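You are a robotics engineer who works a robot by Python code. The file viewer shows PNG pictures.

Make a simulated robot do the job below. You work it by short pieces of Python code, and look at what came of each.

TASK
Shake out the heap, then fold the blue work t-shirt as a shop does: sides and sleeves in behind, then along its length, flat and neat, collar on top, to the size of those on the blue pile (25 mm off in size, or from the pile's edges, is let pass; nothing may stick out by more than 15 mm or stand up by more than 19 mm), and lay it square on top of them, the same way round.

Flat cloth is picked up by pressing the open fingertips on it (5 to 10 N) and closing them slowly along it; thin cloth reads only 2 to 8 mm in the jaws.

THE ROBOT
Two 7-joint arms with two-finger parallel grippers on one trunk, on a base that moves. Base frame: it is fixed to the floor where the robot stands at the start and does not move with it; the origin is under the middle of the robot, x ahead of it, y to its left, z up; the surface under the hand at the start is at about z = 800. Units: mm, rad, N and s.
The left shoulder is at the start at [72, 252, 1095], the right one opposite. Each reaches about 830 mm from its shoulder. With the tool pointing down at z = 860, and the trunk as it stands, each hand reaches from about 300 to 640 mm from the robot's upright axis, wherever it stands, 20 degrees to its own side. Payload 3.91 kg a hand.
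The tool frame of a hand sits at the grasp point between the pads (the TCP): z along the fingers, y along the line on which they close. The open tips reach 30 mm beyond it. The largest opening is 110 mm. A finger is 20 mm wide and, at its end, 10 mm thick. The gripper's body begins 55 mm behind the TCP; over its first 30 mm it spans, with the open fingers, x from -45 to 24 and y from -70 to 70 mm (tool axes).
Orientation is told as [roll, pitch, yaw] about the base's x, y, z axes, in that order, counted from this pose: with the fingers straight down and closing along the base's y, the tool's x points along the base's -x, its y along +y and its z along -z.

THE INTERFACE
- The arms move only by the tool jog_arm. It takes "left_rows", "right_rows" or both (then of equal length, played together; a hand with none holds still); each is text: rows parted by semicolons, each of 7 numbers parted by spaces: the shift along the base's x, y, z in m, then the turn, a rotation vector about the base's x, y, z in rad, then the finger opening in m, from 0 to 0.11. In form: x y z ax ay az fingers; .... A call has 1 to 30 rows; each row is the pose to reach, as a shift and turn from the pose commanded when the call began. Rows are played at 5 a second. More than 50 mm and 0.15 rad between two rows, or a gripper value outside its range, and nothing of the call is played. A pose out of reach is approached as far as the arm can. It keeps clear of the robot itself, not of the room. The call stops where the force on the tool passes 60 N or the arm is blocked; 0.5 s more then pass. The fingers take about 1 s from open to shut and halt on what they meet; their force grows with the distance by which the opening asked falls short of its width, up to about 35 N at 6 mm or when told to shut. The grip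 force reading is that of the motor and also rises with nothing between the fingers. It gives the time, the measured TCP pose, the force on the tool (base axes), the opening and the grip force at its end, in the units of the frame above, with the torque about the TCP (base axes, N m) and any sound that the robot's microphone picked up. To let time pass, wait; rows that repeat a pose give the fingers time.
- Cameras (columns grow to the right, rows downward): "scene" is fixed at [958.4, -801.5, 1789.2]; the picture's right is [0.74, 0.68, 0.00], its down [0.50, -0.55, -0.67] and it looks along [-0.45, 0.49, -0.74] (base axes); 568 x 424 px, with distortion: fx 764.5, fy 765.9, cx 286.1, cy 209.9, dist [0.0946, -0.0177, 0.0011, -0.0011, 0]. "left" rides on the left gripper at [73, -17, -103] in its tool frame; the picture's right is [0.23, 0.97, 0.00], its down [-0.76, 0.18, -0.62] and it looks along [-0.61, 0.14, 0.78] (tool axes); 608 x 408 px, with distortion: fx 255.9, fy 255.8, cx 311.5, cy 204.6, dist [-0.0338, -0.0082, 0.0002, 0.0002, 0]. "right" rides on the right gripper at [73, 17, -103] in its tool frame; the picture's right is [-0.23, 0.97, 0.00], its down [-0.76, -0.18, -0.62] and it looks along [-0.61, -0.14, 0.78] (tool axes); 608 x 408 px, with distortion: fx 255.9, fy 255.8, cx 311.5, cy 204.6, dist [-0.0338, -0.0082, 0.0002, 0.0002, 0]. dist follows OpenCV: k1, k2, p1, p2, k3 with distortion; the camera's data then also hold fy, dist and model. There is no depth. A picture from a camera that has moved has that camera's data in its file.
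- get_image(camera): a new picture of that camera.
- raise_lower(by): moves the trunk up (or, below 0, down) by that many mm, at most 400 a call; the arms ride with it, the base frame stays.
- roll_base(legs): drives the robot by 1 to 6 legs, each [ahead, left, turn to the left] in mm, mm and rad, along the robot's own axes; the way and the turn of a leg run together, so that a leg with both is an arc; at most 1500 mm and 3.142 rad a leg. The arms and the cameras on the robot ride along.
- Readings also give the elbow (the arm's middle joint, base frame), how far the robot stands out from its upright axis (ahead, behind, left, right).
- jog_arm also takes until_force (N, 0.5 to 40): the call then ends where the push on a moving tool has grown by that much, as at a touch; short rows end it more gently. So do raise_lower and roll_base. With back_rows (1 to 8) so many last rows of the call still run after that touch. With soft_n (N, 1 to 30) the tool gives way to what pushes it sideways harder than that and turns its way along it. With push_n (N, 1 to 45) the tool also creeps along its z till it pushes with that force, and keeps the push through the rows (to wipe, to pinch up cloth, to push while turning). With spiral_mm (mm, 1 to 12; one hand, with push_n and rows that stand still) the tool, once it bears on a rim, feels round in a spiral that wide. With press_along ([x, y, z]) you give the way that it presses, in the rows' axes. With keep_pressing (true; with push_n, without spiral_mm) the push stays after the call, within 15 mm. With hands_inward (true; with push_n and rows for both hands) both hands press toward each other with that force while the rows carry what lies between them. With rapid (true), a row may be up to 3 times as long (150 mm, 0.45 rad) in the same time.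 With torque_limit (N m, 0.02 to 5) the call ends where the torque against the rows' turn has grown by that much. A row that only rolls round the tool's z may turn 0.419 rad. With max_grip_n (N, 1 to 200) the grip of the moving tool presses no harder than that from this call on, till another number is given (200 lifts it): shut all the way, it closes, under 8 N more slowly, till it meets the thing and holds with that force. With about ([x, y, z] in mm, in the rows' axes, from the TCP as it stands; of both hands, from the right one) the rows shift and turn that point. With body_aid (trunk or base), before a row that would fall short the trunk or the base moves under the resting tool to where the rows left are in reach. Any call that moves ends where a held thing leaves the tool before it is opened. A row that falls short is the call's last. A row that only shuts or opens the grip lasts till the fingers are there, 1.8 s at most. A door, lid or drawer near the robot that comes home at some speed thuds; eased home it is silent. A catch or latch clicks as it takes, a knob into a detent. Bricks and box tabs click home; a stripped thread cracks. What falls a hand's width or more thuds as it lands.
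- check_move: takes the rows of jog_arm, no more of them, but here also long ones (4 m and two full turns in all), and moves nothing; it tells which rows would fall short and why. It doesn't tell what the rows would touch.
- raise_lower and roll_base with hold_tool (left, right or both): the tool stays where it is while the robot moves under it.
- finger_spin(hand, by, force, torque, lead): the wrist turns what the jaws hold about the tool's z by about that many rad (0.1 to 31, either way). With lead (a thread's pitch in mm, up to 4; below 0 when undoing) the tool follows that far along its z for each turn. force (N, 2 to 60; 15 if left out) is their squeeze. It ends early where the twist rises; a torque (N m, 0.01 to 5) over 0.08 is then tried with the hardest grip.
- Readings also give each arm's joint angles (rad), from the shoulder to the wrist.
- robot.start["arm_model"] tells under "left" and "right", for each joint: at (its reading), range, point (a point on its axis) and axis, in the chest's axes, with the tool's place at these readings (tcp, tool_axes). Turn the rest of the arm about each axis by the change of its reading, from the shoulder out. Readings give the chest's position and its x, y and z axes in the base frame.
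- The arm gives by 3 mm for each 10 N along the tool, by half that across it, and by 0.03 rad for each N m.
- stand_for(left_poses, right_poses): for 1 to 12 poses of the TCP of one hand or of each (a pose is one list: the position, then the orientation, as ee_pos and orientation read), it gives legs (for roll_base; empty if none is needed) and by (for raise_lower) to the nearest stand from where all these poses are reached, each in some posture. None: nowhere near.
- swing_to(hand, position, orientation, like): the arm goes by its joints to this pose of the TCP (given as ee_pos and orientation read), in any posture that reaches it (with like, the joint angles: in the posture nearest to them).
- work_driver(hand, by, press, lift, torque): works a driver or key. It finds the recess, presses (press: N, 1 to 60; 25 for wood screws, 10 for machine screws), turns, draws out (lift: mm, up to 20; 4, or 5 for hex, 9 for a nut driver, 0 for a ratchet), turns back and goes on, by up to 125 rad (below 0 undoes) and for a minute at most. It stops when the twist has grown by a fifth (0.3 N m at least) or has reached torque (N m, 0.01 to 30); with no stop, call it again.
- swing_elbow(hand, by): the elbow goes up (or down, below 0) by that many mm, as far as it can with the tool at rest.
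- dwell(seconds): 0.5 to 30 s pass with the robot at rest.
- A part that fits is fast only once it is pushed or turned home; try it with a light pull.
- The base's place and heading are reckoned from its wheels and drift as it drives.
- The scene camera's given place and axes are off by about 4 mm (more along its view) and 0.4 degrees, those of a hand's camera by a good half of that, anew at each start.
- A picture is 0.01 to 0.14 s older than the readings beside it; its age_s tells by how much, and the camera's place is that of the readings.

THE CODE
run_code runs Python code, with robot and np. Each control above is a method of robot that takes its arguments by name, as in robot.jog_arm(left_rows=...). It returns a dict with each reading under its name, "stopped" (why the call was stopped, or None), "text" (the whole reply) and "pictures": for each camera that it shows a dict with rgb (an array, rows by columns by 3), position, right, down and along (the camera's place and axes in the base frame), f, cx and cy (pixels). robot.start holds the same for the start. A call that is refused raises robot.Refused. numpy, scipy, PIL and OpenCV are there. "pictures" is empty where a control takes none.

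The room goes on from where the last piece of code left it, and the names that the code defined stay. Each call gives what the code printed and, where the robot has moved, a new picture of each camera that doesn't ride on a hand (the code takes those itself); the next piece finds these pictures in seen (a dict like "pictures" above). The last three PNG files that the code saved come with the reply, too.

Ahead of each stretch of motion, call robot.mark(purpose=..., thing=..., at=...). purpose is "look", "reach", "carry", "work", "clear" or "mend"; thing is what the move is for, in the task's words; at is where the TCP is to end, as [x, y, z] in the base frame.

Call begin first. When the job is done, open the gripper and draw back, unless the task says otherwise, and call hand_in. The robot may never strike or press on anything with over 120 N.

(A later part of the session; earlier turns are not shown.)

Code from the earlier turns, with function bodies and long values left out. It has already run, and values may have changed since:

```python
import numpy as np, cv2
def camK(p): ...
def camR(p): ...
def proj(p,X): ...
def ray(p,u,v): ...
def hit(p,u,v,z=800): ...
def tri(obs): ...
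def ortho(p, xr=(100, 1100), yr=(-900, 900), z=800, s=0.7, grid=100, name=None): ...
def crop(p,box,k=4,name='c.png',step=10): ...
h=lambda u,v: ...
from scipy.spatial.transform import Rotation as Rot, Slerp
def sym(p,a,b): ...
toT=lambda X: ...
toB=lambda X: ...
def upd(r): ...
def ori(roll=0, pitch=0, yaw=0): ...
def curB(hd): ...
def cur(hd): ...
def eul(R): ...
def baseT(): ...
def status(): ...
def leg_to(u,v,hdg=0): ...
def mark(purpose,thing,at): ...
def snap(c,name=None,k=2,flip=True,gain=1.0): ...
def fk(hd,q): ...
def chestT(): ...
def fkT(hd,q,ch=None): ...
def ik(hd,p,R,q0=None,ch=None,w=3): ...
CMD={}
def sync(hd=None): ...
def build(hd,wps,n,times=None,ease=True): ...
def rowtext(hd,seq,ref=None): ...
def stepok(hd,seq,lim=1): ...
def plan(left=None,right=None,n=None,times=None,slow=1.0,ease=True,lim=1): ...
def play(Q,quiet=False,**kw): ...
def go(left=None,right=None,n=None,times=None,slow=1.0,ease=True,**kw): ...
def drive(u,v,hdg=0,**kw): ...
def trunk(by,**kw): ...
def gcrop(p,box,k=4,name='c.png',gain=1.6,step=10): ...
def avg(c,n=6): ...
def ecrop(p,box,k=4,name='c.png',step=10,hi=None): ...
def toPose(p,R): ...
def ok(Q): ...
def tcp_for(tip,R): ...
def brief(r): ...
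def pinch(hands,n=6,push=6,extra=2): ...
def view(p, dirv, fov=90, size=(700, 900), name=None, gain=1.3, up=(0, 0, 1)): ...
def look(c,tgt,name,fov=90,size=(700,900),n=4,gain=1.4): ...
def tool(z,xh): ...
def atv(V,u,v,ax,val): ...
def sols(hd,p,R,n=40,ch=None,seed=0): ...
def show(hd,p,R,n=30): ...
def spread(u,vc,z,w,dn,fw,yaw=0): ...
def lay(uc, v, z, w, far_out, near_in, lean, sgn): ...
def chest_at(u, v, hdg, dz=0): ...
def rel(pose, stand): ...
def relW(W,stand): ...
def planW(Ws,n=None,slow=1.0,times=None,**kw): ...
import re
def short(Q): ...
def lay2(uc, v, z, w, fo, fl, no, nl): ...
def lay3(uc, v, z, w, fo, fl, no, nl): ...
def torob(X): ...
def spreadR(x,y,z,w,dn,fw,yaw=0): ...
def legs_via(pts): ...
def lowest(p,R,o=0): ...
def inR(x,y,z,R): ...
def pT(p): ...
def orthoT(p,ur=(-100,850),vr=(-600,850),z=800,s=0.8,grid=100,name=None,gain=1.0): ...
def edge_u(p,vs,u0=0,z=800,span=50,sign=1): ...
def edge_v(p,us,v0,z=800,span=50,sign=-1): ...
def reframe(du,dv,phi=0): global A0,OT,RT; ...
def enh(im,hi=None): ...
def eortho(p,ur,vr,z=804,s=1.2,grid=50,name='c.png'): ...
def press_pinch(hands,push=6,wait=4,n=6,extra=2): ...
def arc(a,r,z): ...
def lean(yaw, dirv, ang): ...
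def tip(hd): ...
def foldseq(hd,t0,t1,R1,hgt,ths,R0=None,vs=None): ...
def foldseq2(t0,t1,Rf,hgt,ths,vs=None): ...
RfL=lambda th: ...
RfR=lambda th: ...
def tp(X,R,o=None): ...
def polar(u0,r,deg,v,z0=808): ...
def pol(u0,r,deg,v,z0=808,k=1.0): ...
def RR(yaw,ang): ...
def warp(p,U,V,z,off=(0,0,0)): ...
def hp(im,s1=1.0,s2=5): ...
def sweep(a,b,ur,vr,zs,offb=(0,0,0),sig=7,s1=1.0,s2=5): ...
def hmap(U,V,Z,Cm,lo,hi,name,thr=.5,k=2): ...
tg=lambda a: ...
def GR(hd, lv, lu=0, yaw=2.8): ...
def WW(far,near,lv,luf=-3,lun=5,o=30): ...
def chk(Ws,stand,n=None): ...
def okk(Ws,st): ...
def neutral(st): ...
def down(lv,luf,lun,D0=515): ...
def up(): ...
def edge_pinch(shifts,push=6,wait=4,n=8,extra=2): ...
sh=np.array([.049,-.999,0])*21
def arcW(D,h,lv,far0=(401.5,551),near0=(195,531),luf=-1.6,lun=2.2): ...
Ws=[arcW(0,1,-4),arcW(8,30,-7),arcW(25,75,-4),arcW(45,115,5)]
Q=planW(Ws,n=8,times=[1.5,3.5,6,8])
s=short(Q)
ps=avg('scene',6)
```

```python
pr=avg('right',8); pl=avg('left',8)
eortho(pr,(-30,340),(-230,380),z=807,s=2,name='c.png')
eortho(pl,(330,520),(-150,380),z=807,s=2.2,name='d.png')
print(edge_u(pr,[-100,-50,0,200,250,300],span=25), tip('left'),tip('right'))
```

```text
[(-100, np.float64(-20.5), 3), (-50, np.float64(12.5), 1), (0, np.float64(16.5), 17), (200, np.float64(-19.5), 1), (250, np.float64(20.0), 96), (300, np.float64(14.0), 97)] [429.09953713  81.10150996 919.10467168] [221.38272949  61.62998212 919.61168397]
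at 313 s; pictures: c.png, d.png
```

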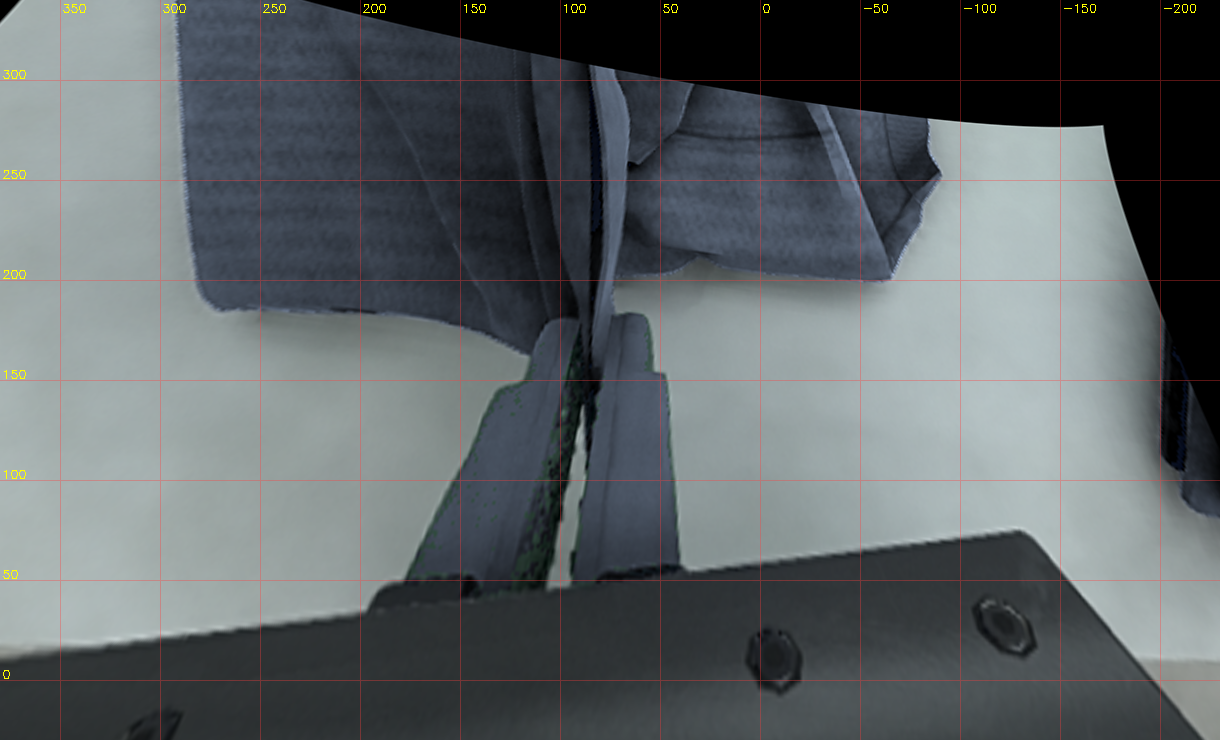

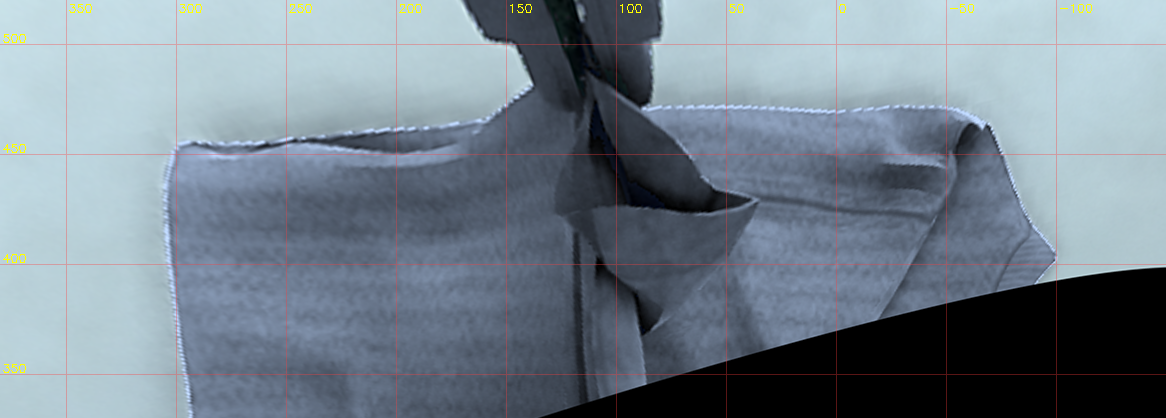

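```python
sync()
def dn(lv,luf,lun):
    return [WW([433,45,902],[225,32,900],lv*.45,luf*.3-1,lun*.3+2,0),WW([437,6,862],[229,3,861],lv*.8,luf*.7,lun*.7+1,0),WW([439,-19,822],[231,-16,822],lv,luf,lun,0)]
def rl(lv,luf,lun):
    return [WW([439,-19,821],[231,-16,821],lv,luf,lun,14),WW([440,-42,820],[232,-39,820],lv-7,luf,lun,14),WW([441,-66,822],[233,-63,822],lv-14,luf,lun,14),WW([440,-66,870],[233,-63,870],8,0,3,30)]
for lv,luf,lun in[(36,-1,3),(32,-1,3),(28,-1,3),(36,4,7),(32,4,7)]:
    print(lv,luf,lun,short(planW(dn(lv,luf,lun)+rl(lv,luf,lun),n=20)))
```

```text
36 -1 3 left hand would fall short: rows 8-17 (row 8: the arm would meet the robot's body; short by 8.0 mm and 0.017 rad; another posture of the arm reaches the last pose)
32 -1 3 left hand would fall short: rows 9-16 (row 9: the arm would meet the robot's body; short by 6.0 mm and 0.017 rad; another posture of the arm reaches the last pose)
28 -1 3 every row is in reach
36 4 7 left hand would fall short: rows 9-16 (row 9: the arm would meet the robot's body; short by 9.0 mm and 0.035 rad; another posture of the arm reaches the last pose)
32 4 7 every row is in reach
at 313 s; pictures: scene
```

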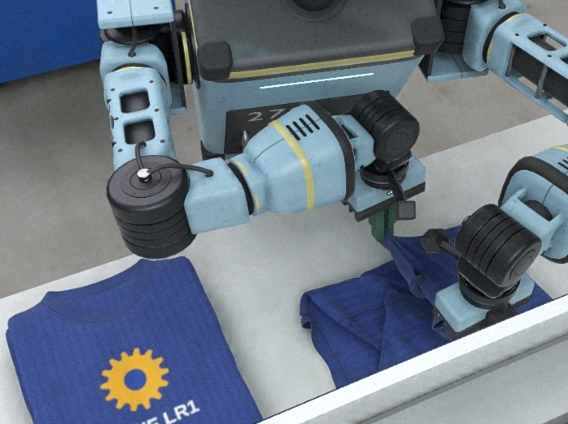

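```python
LV=(30,1,3)
print(short(planW(dn(*LV)+rl(*LV),n=20)))
Q=planW(dn(*LV),n=7); s=short(Q); print(s)
if 'every row' in s:
    mark('work','blue work t-shirt: fold along its length',Q['left'][-1][0]); play(Q)
    pr=avg('right',8); pl=avg('left',8); ps=avg('scene',6)
    snap('right','r.png',gain=1.3); snap('left','l.png',gain=1.3)
    eortho(ps,(140,400),(-150,400),z=812,s=2,name='e.png')
```

```text
every row is in reach
every row is in reach
stops so far: 1
left [439.3 -34.7 847.9] [30.2 -1.   2.3] open 3.9 grip 35.5 F [-0.7  0.4  0.4] q [ 2.04 -0.26 -1.87  0.61 -1.61  1.84 -2.01] elb [ 274.  123. 1069.]
right [230.4 -31.7 847.9] [ -30.     2.3 -178.3] open 6.2 grip 11.8 F [ 0.6 -1.2  0.9] q [ 1.76  0.62 -1.48  2.14 -1.71  1.12  1.19] elb [ 105. -411. 1003.]
base [-129.4   79.8] -13.59 chest [ -79.   66. 1105.] tilt 30.1 trunk [-359.0, 155.0] t 314.4 stopped None
at 315 s; pictures: scene, r.png, l.png, e.png
```

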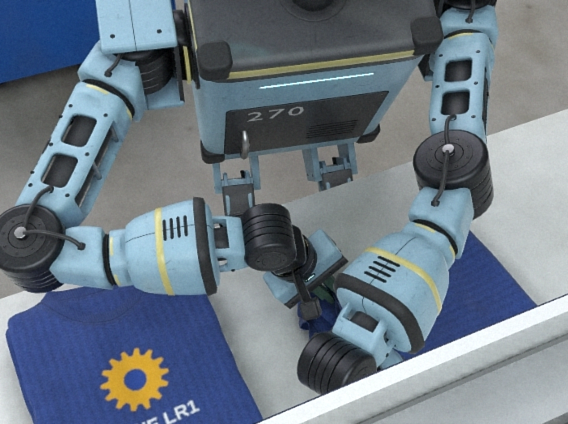

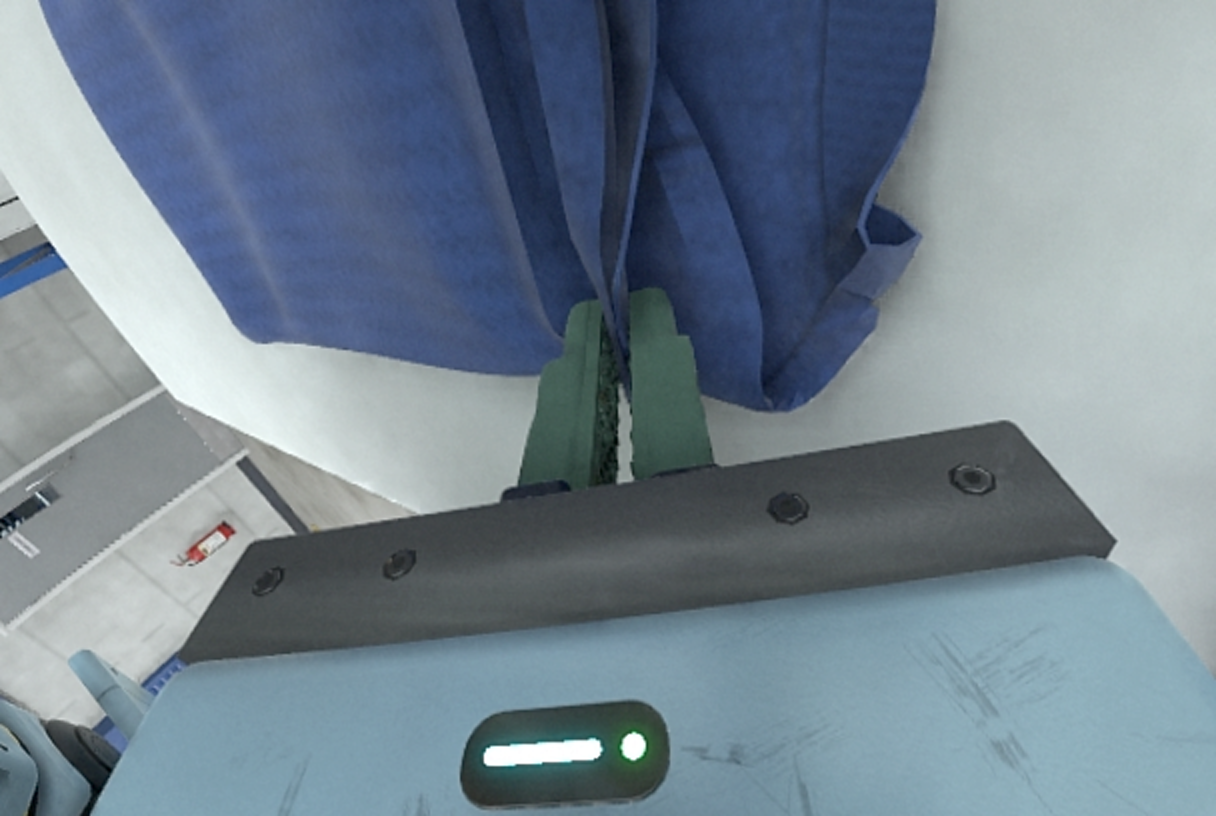

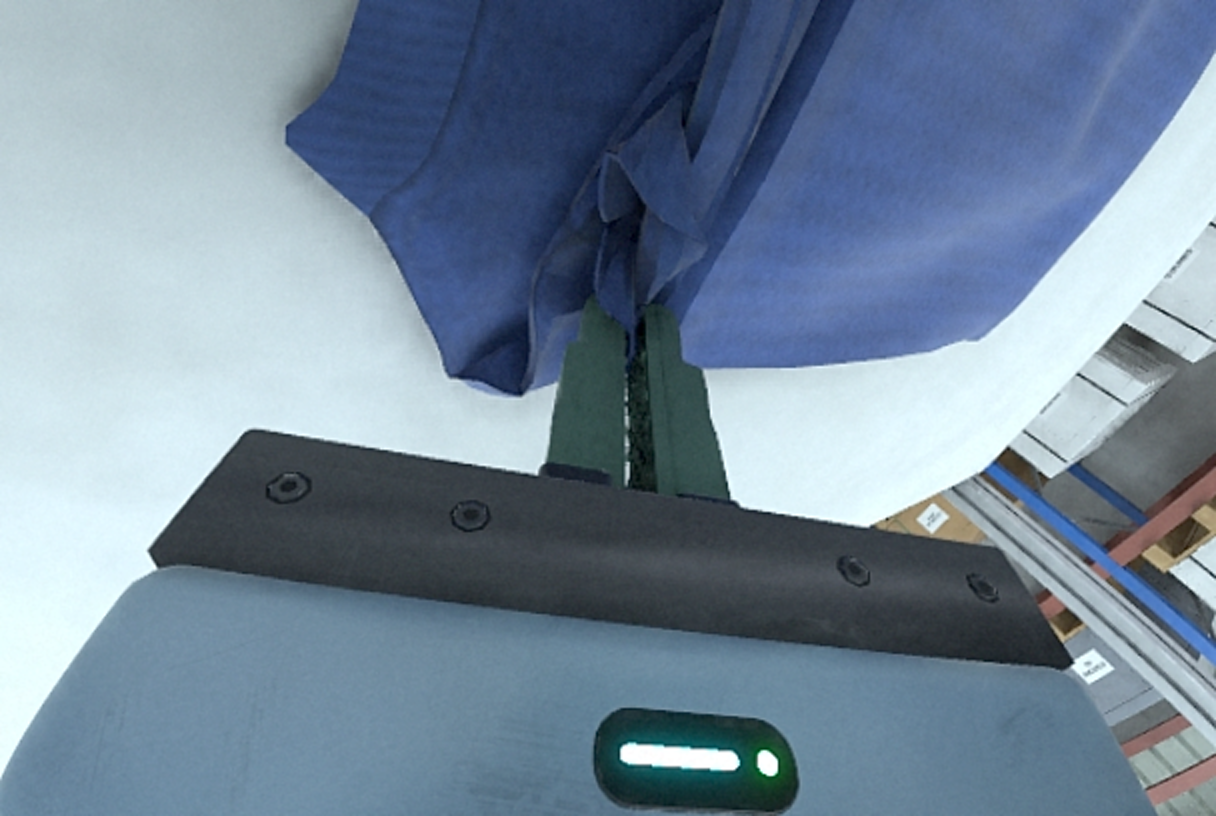

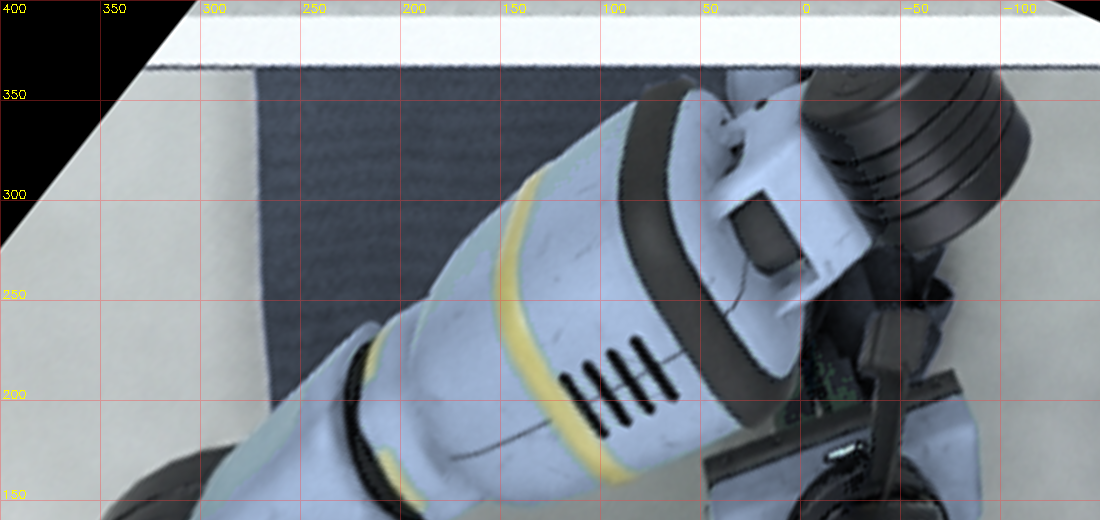

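```python
sync()
for hd in('left','right'): CMD[hd]=(CMD[hd][0],CMD[hd][1],CMD[hd][2])
R_=rl(*LV)
Ws=[R_[0],R_[0],R_[1],R_[2],WW([440,-68,865],[233,-65,865],10,0,3,30),WW([440,-45,960],[232,-45,960],4,-1,3,50)]
Q=planW(Ws,n=13,times=[1,2,4,6,8,12],ease=False); s=short(Q); print(s,len(Q['left']))
if 'every row' in s:
    mark('clear','blue work t-shirt',Ws[-1]['left'][0]); play(Q)
    pr=avg('right',8); pl=avg('left',8); ps=avg('scene',6)
    eortho(pr,(150,340),(-150,330),z=810,s=2.4,name='c.png')
    eortho(pl,(320,510),(-150,330),z=810,s=2.4,name='d.png')
    snap('right','r.png',gain=1.3)
```

```text
every row is in reach 13
stops so far: 1
left [440.6 -47.6 989.9] [4.  1.5 2.7] open 49.7 grip 0.0 F [ 0.4 -0.1  0. ] q [ 2.26  0.05 -1.57  1.03 -1.44  1.74 -1.87] elb [ 314.  218. 1147.]
right [230.3 -47.4 990.1] [  -4.     2.8 -177.7] open 50.1 grip 0.0 F [-0.  -0.4 -0.1] q [ 2.2   0.41 -1.4   2.09 -1.42  1.64  1.42] elb [ 161. -360. 1131.]
base [-129.4   79.7] -13.59 chest [ -78.   66. 1104.] tilt 30.2 trunk [-359.0, 155.0] t 317.9 stopped None
at 318 s; pictures: scene, c.png, d.png, r.png
```

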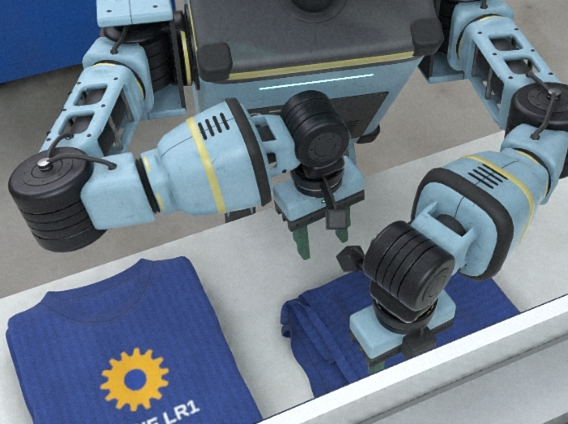

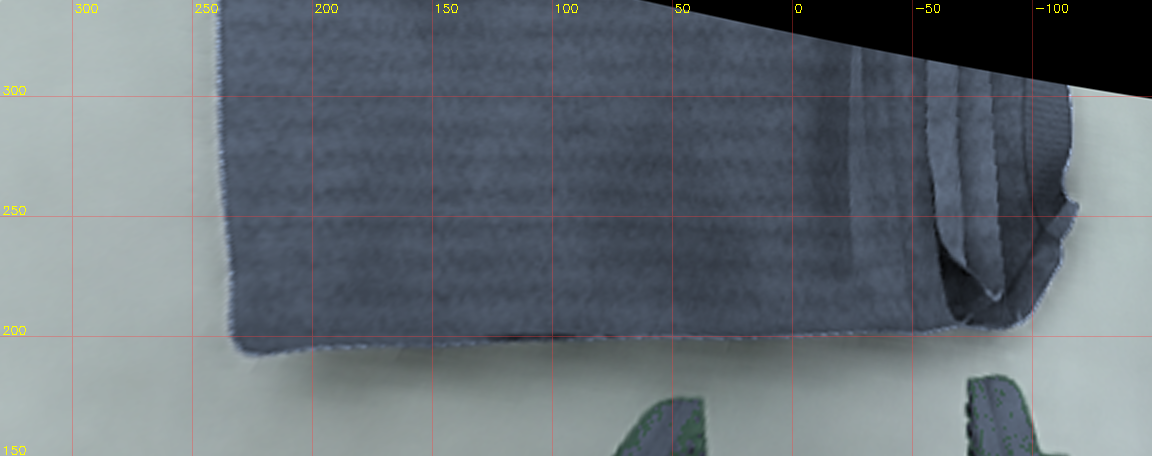

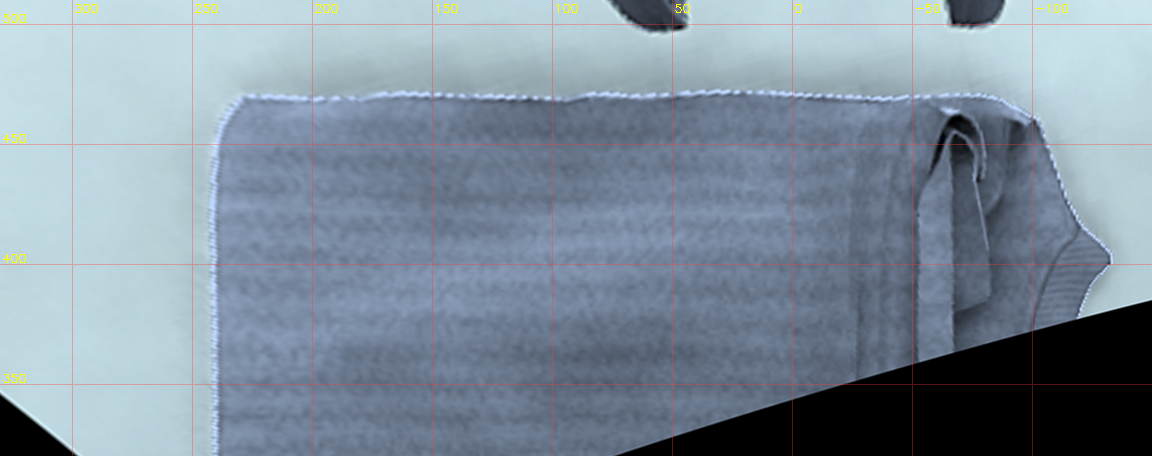

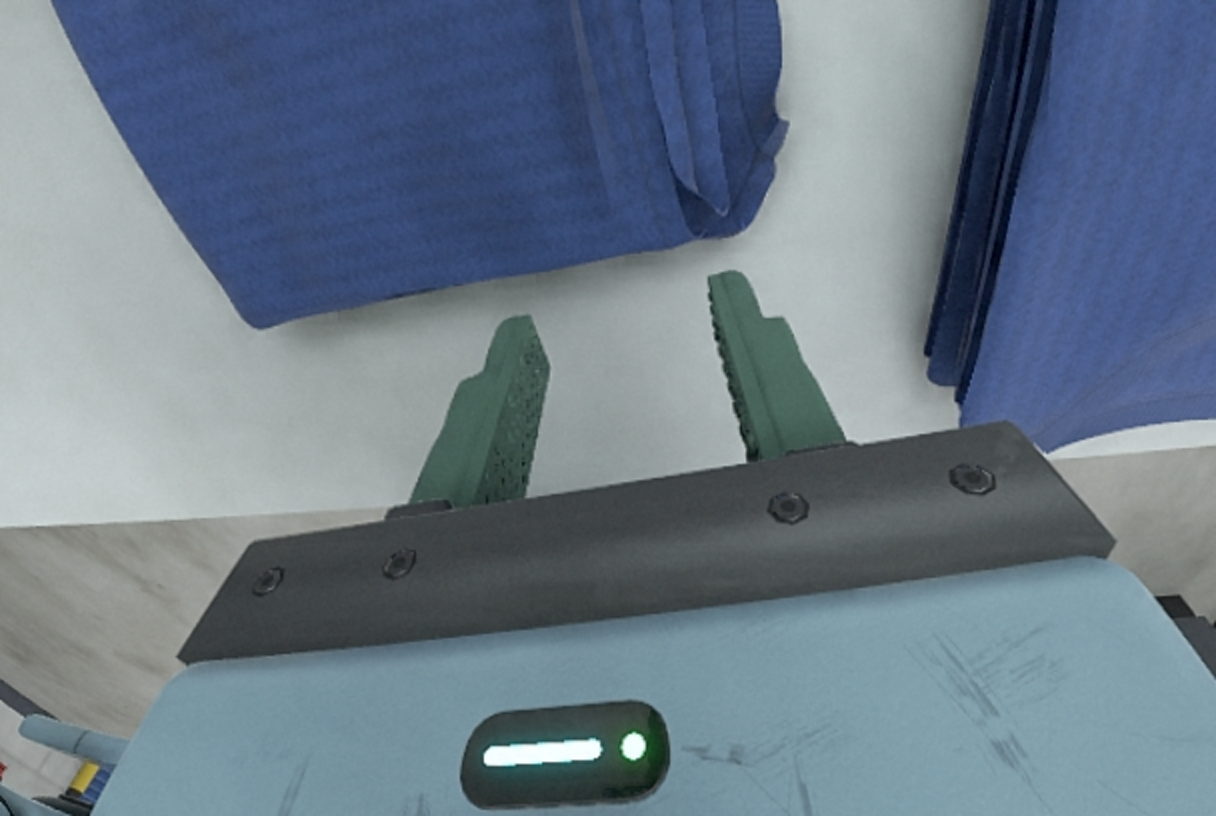

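```python
pr0,pl0=pr,pl
sync()
def GW(far,near,lv,o,luf=-1,lun=1.5,yf=4,yn=-3):
    return {'left':tp(far,GR('left',lv,luf,yf),o[0]),'right':tp(near,GR('right',lv,lun,yn),o[1])}
W1=GW([451,-79,850],[220,-80,850],3.5,(68,66))
Q=plan(left=[W1['left']],right=[W1['right']],n=4); s=short(Q); print(s)
if 'every row' in s:
    mark('reach','blue work t-shirt: shoulder corners with the hem',W1['left'][0]); play(Q)
    pr=avg('right',8); pl=avg('left',8); snap('right','r.png',gain=1.3); snap('left','l.png',gain=1.3)
    eortho(pr,(180,300),(-150,20),z=812,s=4,name='t1.png'); eortho(pl,(380,500),(-150,20),z=812,s=4,name='t2.png')
    from PIL import Image; import os
    A,B=Image.open('t2.png'),Image.open('t1.png'); C=Image.new('RGB',(A.width,A.height*2+6)); C.paste(A,(0,0)); C.paste(B,(0,A.height+6)); os.remove('t1.png'); os.remove('t2.png'); C.save('c.png')
```

```text
every row is in reach
stops so far: 1
left [451.4 -80.4 879.9] [3.6 0.6 4.2] open 67.6 grip 0.1 F [ 0.3  0.1 -0.4] q [ 2.09 -0.08 -1.65  0.85 -1.54  1.57 -1.91] elb [ 305.  177. 1088.]
right [219.6 -81.6 879.8] [ -3.8   1.5 177.2] open 66.2 grip 0.0 F [-0.1 -0.2  0. ] q [ 2.02  0.54 -1.57  2.19 -1.67  1.51  1.47] elb [ 138. -393. 1070.]
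base [-129.4   79.7] -13.59 chest [ -79.   66. 1105.] tilt 30.2 trunk [-359.0, 155.0] t 319.2 stopped None
at 319 s; pictures: scene, r.png, l.png, c.png
```

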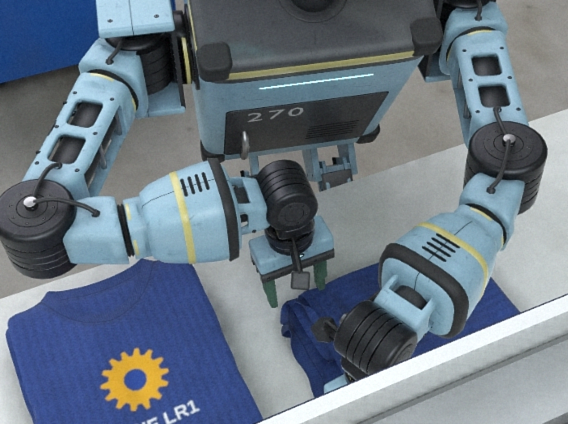

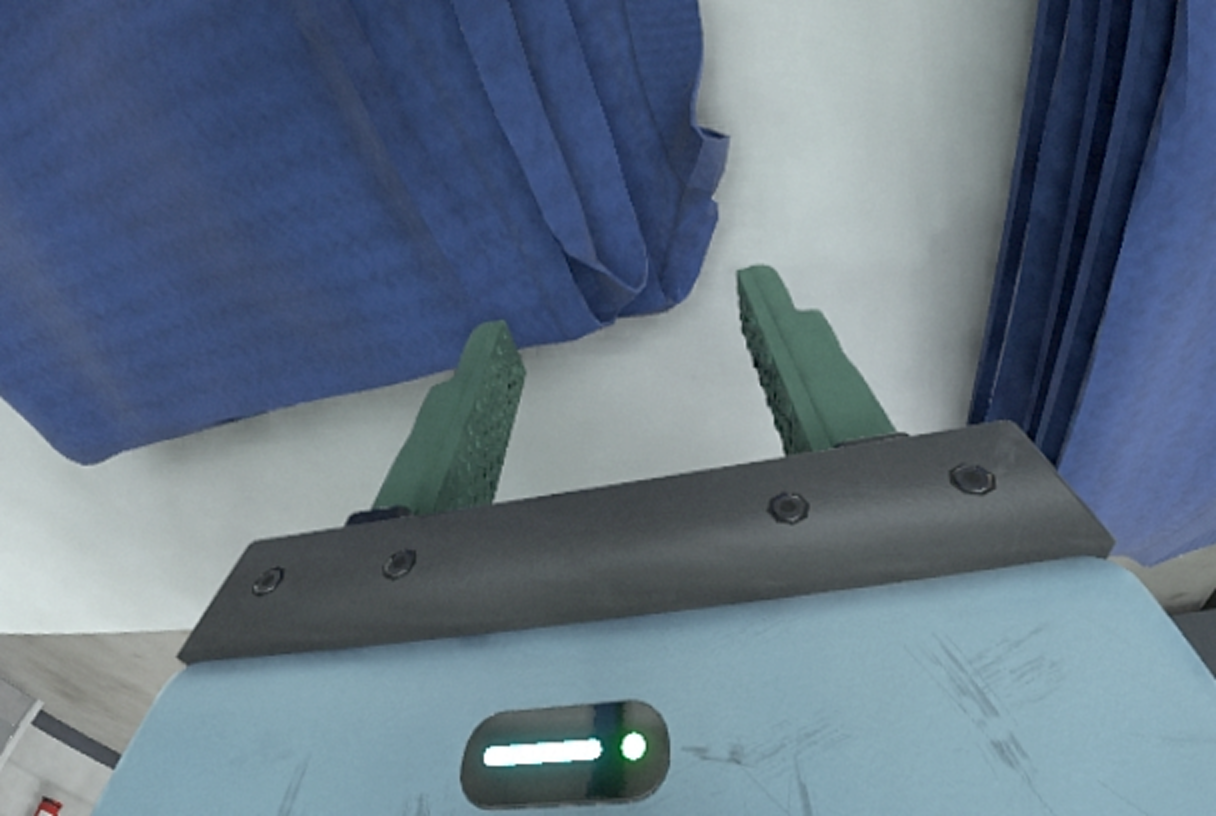

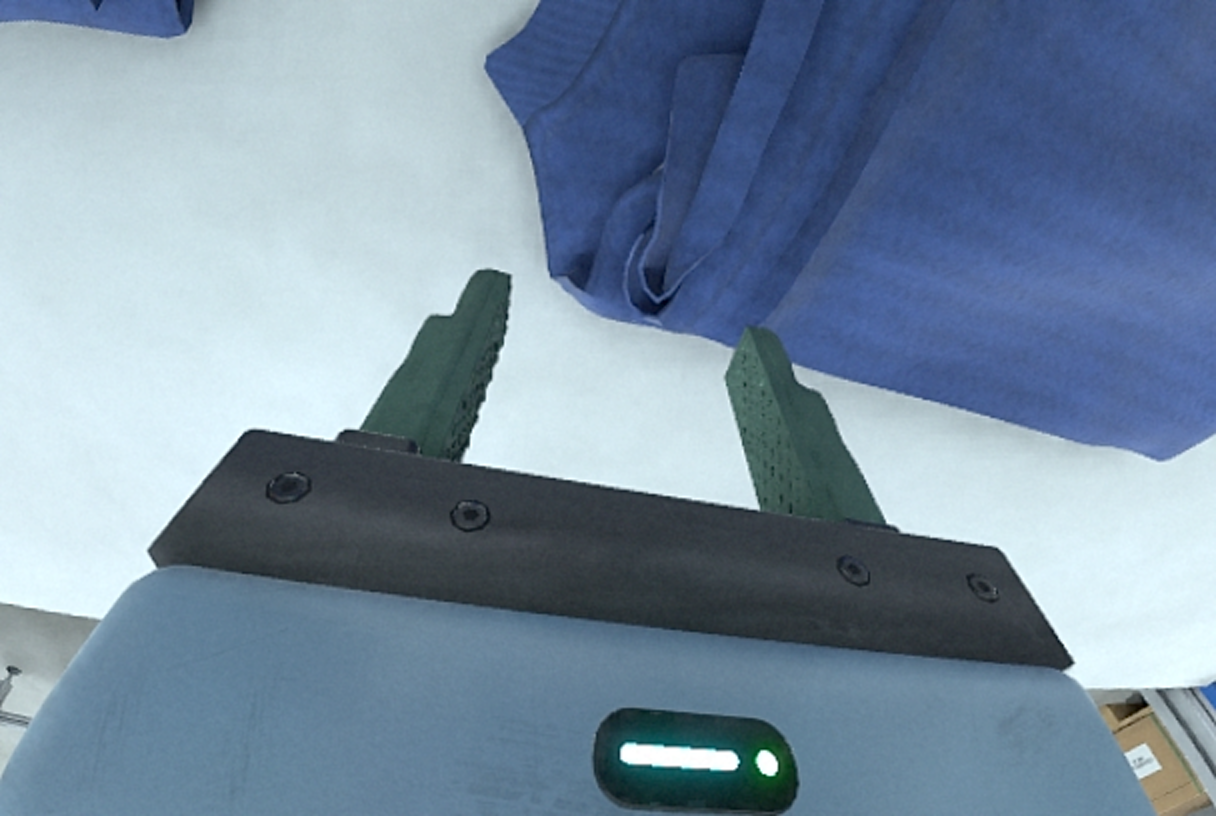

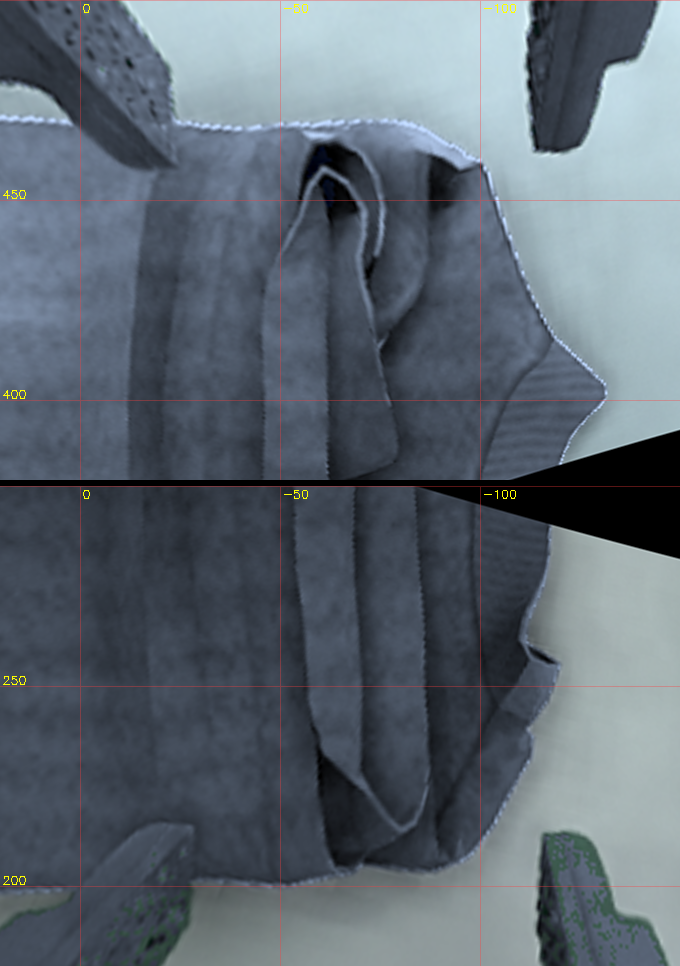

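```python
def tri2(a,Pa,b,Pb):
    A,B=pT(a),pT(b); ua=proj(A,np.array([Pa],float))[0]; ub=proj(B,np.array([Pb],float))[0]
    X,e=tri([(A,*ua),(B,*ub)]); return X.round(1),np.round(e,1)
print('far collar tip',tri2(pl0,(402,-133,810),pl,(402,-131.5,812)))
print('far corner',tri2(pl0,(460,-103,810),pl,(459,-101,812)))
print('far top edge kink',tri2(pl0,(424,-52,810),pl,(425,-46,812)))
print('far flap corner',tri2(pl0,(385,-82,810),pl,(385,-79,812)))
print('near flap corner',tri2(pr0,(215,-85,810),pr,(213.5,-81,812)))
print('near top edge kink',tri2(pr0,(238,-60,810),pr,(235,-59,812)))
print('near collar tip',tri2(pr0,(255,-120,810),pr,(255,-119.5,812)))
U,V,Z,Cm=sweep(pl0,pl,(380,480),(-140,200),np.arange(798,845,1.),sig=5,s1=.8,s2=4); hmap(U,V,Z,Cm,803,840,'c.png',thr=.6,k=3)
U,V,Z,Cm=sweep(pr0,pr,(190,300),(-140,200),np.arange(798,845,1.),sig=5,s1=.8,s2=4); hmap(U,V,Z,Cm,803,840,'d.png',thr=.6,k=3)
```

```text
far collar tip (array([ 400.3, -129.4,  827. ]), array([0., 0.]))
far corner (array([ 457.1, -101.7,  817.5]), array([0.7, 0.7]))
far top edge kink (array([419.7, -53.8, 833.2]), array([0., 0.]))
far flap corner (array([384.5, -81.5, 826.3]), array([0.3, 0.3]))
near flap corner (array([220.7, -83.8, 828.8]), array([0.2, 0.2]))
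near top edge kink (array([238.7, -60.8, 819.4]), array([1.4, 1.4]))
near collar tip (array([ 255.5, -119.3,  813.9]), array([0.1, 0.1]))
at 319 s; pictures: c.png, d.png
```

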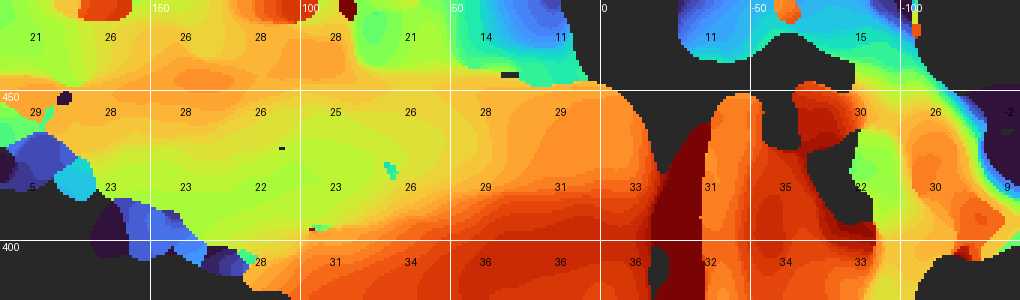

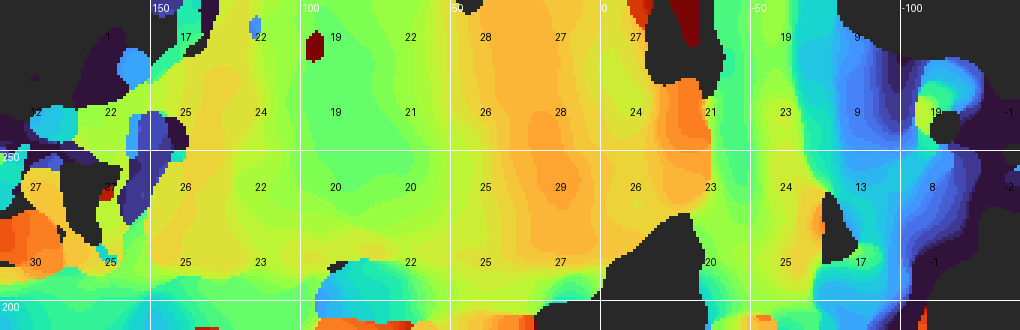

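```python
sync()
W2=GW([451,-76.5,817],[220,-79.5,817],3.5,(69,71),yf=3,yn=-2)
Q=plan(left=[W2['left']],right=[W2['right']],n=3); s=short(Q); print(s)
if 'every row' in s:
    play(Q,quiet=True)
    Q={}
    for hd in('left','right'):
        p,R,o=CMD[hd]; n=11; t0=p+30*R[:,2]; rows=[(p,R,o)]*4
        for i in range(n):
            f=(i+1)/n; Ri=Rot.from_rotvec([np.radians(2*f),0,0]).as_matrix()@R
            rows.append((t0+[0,14*min(1,f+.04),0]-30*Ri[:,2],Ri,o*(1-f)))
        rows+=[rows[-1]]*3; Q[hd]=rows
    s=short(Q); print(s)
    if 'every row' in s:
        play(Q,push_n=7); sync()
        for hd in Q: CMD[hd]=(CMD[hd][0],CMD[hd][1],0)
    pr=avg('right',4); pl=avg('left',4); ps=avg('scene',4); snap('right','r.png',gain=1.3); snap('left','l.png',gain=1.3)
    ecrop(ps,(250,230,520,424),k=4,name='e.png',step=1000)
```

```text
every row is in reach
stops so far: 1
every row is in reach
stops so far: 1
left [450.9 -65.9 841.4] [4.9 0.9 3.1] open 8.7 grip 17.2 F [ 0.1 -1.9  7.1] q [ 2.03 -0.05 -1.68  0.88 -1.57  1.53 -1.92] elb [ 307.  186. 1069.]
right [219.4 -68.6 840.5] [ -5.1   1.9 177.8] open 7.8 grip 14.1 F [ 0.5 -2.   7.4] q [ 1.93  0.51 -1.62  2.17 -1.78  1.45  1.47] elb [ 141. -384. 1043.]
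base [-129.4   79.8] -13.59 chest [ -79.   66. 1105.] tilt 30.1 trunk [-359.0, 155.0] t 324.1 stopped None
at 324 s; pictures: scene, r.png, l.png, e.png
```

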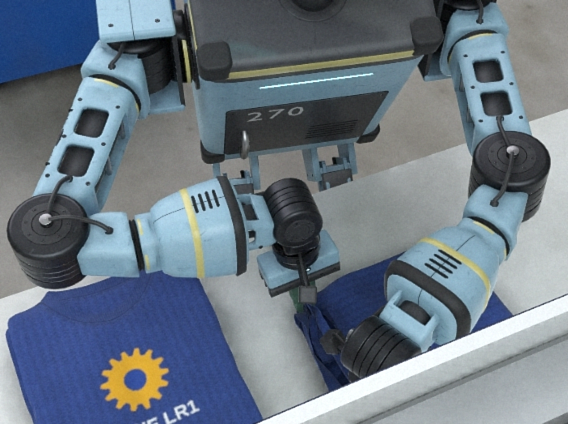

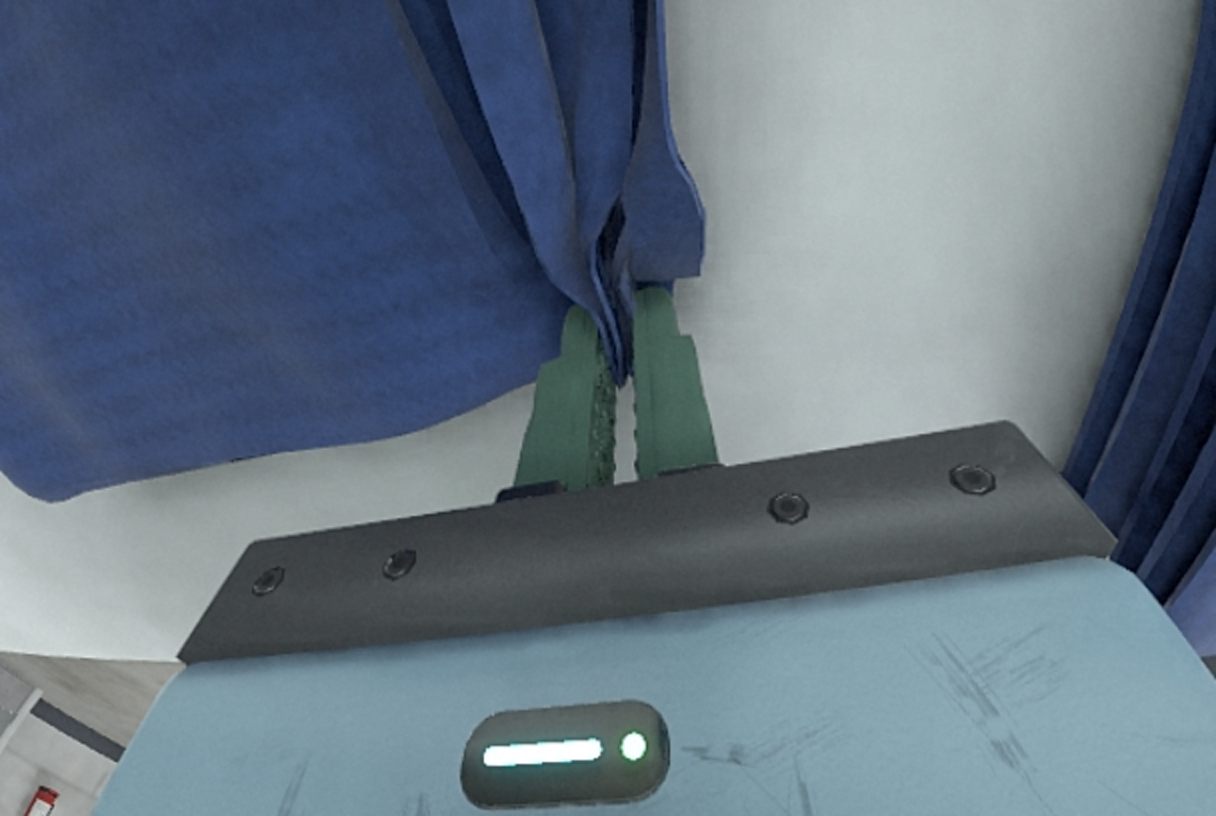

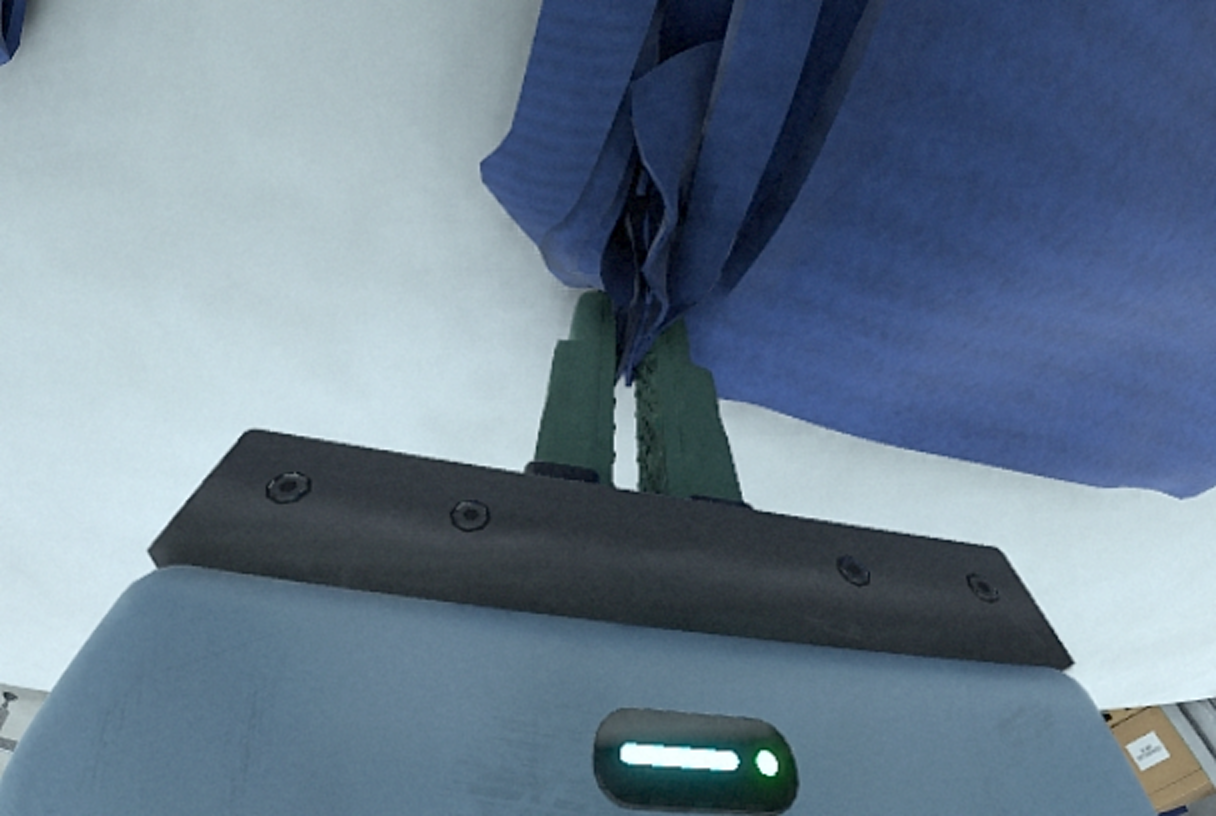

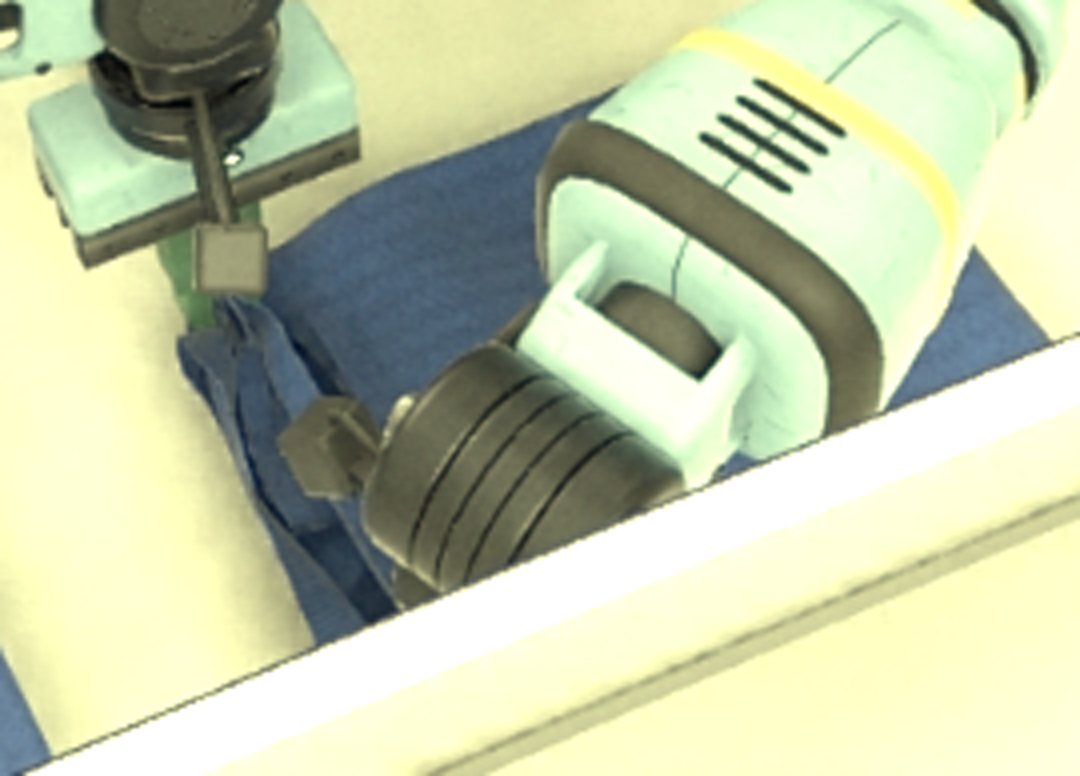

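```python
sync()
for hd in('left','right'): CMD[hd]=(CMD[hd][0],CMD[hd][1],0)
TL,TR=tip('left'),tip('right'); Wd=np.linalg.norm((TL-TR)[:2]); PH0=np.degrees(np.arctan2(*(TL-TR)[1::-1])); RG={hd:CMD[hd][1].copy() for hd in('left','right')}
print(TL,TR,Wd,PH0)
def HW(c,phi,lam,w=None,o=0,dz=0,spl=0):
    w=w or Wd+2; d=np.array([np.cos(np.radians(phi)),np.sin(np.radians(phi)),0]); out={}
    for hd,s in(('left',1),('right',-1)):
        R=Rot.from_euler('z',phi-PH0,degrees=True).as_matrix()@Rot.from_euler('x',-(lam+5),degrees=True).as_matrix()@Rot.from_euler('y',s*spl,degrees=True).as_matrix()@RG[hd]
        out[hd]=tp(np.array(c,float)+s*d*w/2+[0,0,s*dz/2],R,o)
    return out
c0=(TL+TR)/2
lift=[HW(c0+[0,6,48],1,0),HW((333,-25,960),5,5),HW((330,5,1060),20,15),HW((330,5,1135),45,28),HW((335,-20,1180),76.4,42)]
Q=planW(lift,times=[1.2,3.5,6,9,13]); print(short(Q),len(Q['left']))
```

```text
[450.33055568 -63.35400464 811.5142341 ] [220.50585516 -66.00153109 810.63500546] 229.83994945678734 0.6600046979827376
right hand would fall short: rows 12-16 (row 12: the arm would meet the robot's body; short by 19.0 mm and 0.122 rad; another posture of the arm reaches the last pose) 18
at 324 s; pictures: scene
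```

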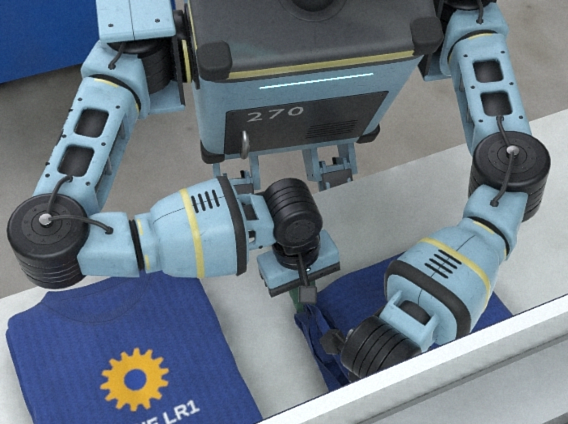

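```python
def brief2(t):
    if 'every row' in t: return 'ok'
    return ' '.join(m[0][0].upper()+m[1]+('b' if 'body' in m[2] else 'j' if 'joint' in m[2] else 'r') for m in re.findall(r'(left|right) hand would fall short: rows? ([\d\-, ]+) \(([^;]*)',t))
for cu,l3,l4,l5,v3 in[(380,10,20,35,-15),(400,10,22,42,-15),(420,10,22,42,-15),(400,5,12,30,-25),(440,15,28,45,-15)]:
    lift=[HW(c0+[0,6,48],1,0),HW((335,-35,960),5,3),HW((345+(cu-345)*.25,v3,1060),22,l3),HW((345+(cu-345)*.65,v3,1135),48,l4),HW((cu,-35,1180),76.4,l5)]
    Q=planW(lift,times=[1.2,3.5,6,9,13]); print(cu,l3,l4,l5,brief2(short(Q)),len(Q['left']))
lift=[HW(c0+[0,6,48],1,0),HW((335,-35,960),5,3),HW((364,-15,1060),22,10),HW((394,-15,1135),48,22),HW((420,-35,1180),76.4,42)]
def chk2(pre,Ws,stand):
    Q={hd:[W[hd] for W in pre]+[rel(W[hd],stand)+(W[hd][2],) for W in Ws] for hd in('left','right')}
    return short(Q)
for ub in(-260,-300,-340,-380):
  for le in(55,65):
    lay=[HW((420,-335,1180),90,45),HW((420,-335,1140),90,47),HW((340,-335,1085),90,50),HW((240,-335,980),90,le-5),HW((148,-335,872),90,le),HW((150,-335,890),90,le,o=45),HW((75,-335,890),90,le,o=45)]
    print(ub,le,brief2(chk2(lift,lay,(ub,-335,0))))
```

```text
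380 10 20 35 ok 18
400 10 22 42 ok 18
420 10 22 42 ok 18
400 5 12 30 ok 17
440 15 28 45 ok 18
-260 55 L10-12j R10-12j
-260 65 L10-12j R10-12j
-300 55 L11-12j R11-12j
-300 65 L11-12j R11-12j
-340 55 L12j R12j
-340 65 L12j R12j
-380 55 ok
-380 65 L12j
at 324 s; pictures: scene
```

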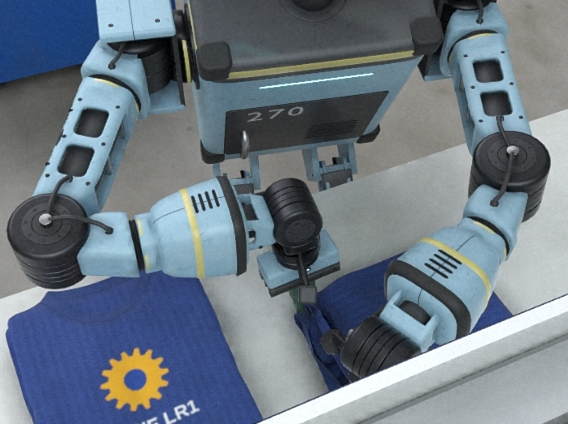

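```python
lift=[HW(c0+[0,5,45],1,0),HW((335,-35,960),5,3),HW((360,-15,1060),22,10),HW((385,-15,1135),48,22),HW((405,-35,1180),76.4,42)]
Q=planW(lift[:2],times=[2.6,7],n=7); s=short(Q); print(s)
if 'every row' in s:
    mark('carry','folded blue work t-shirt',lift[1]['left'][0]); play(Q)
    pr=avg('right',4); pl=avg('left',4); ps=avg('scene',4); snap('right','r.png',gain=1.3); snap('left','l.png',gain=1.3)
    ecrop(ps,(250,180,568,424),k=4,name='e.png',step=1000)
```

```text
every row is in reach
stops so far: 1
left [451.6 -21.7 986.4] [-2.7  1.6  7.1] open 8.1 grip 15.5 F [ 0.1  0.1 -0.6] q [ 2.22  0.2  -1.53  1.18 -1.44  1.64 -1.78] elb [ 325.  265. 1139.]
right [217.8 -42.7 987.3] [   2.6    2.  -177.8] open 7.1 grip 12.5 F [ 0.1  0.  -0.6] q [ 2.22  0.34 -1.42  2.1  -1.42  1.72  1.5 ] elb [ 172. -338. 1138.]
base [-129.4   79.7] -13.59 chest [ -79.   66. 1105.] tilt 30.1 trunk [-359.0, 155.0] t 326.3 stopped None
at 327 s; pictures: scene, r.png, l.png, e.png
```

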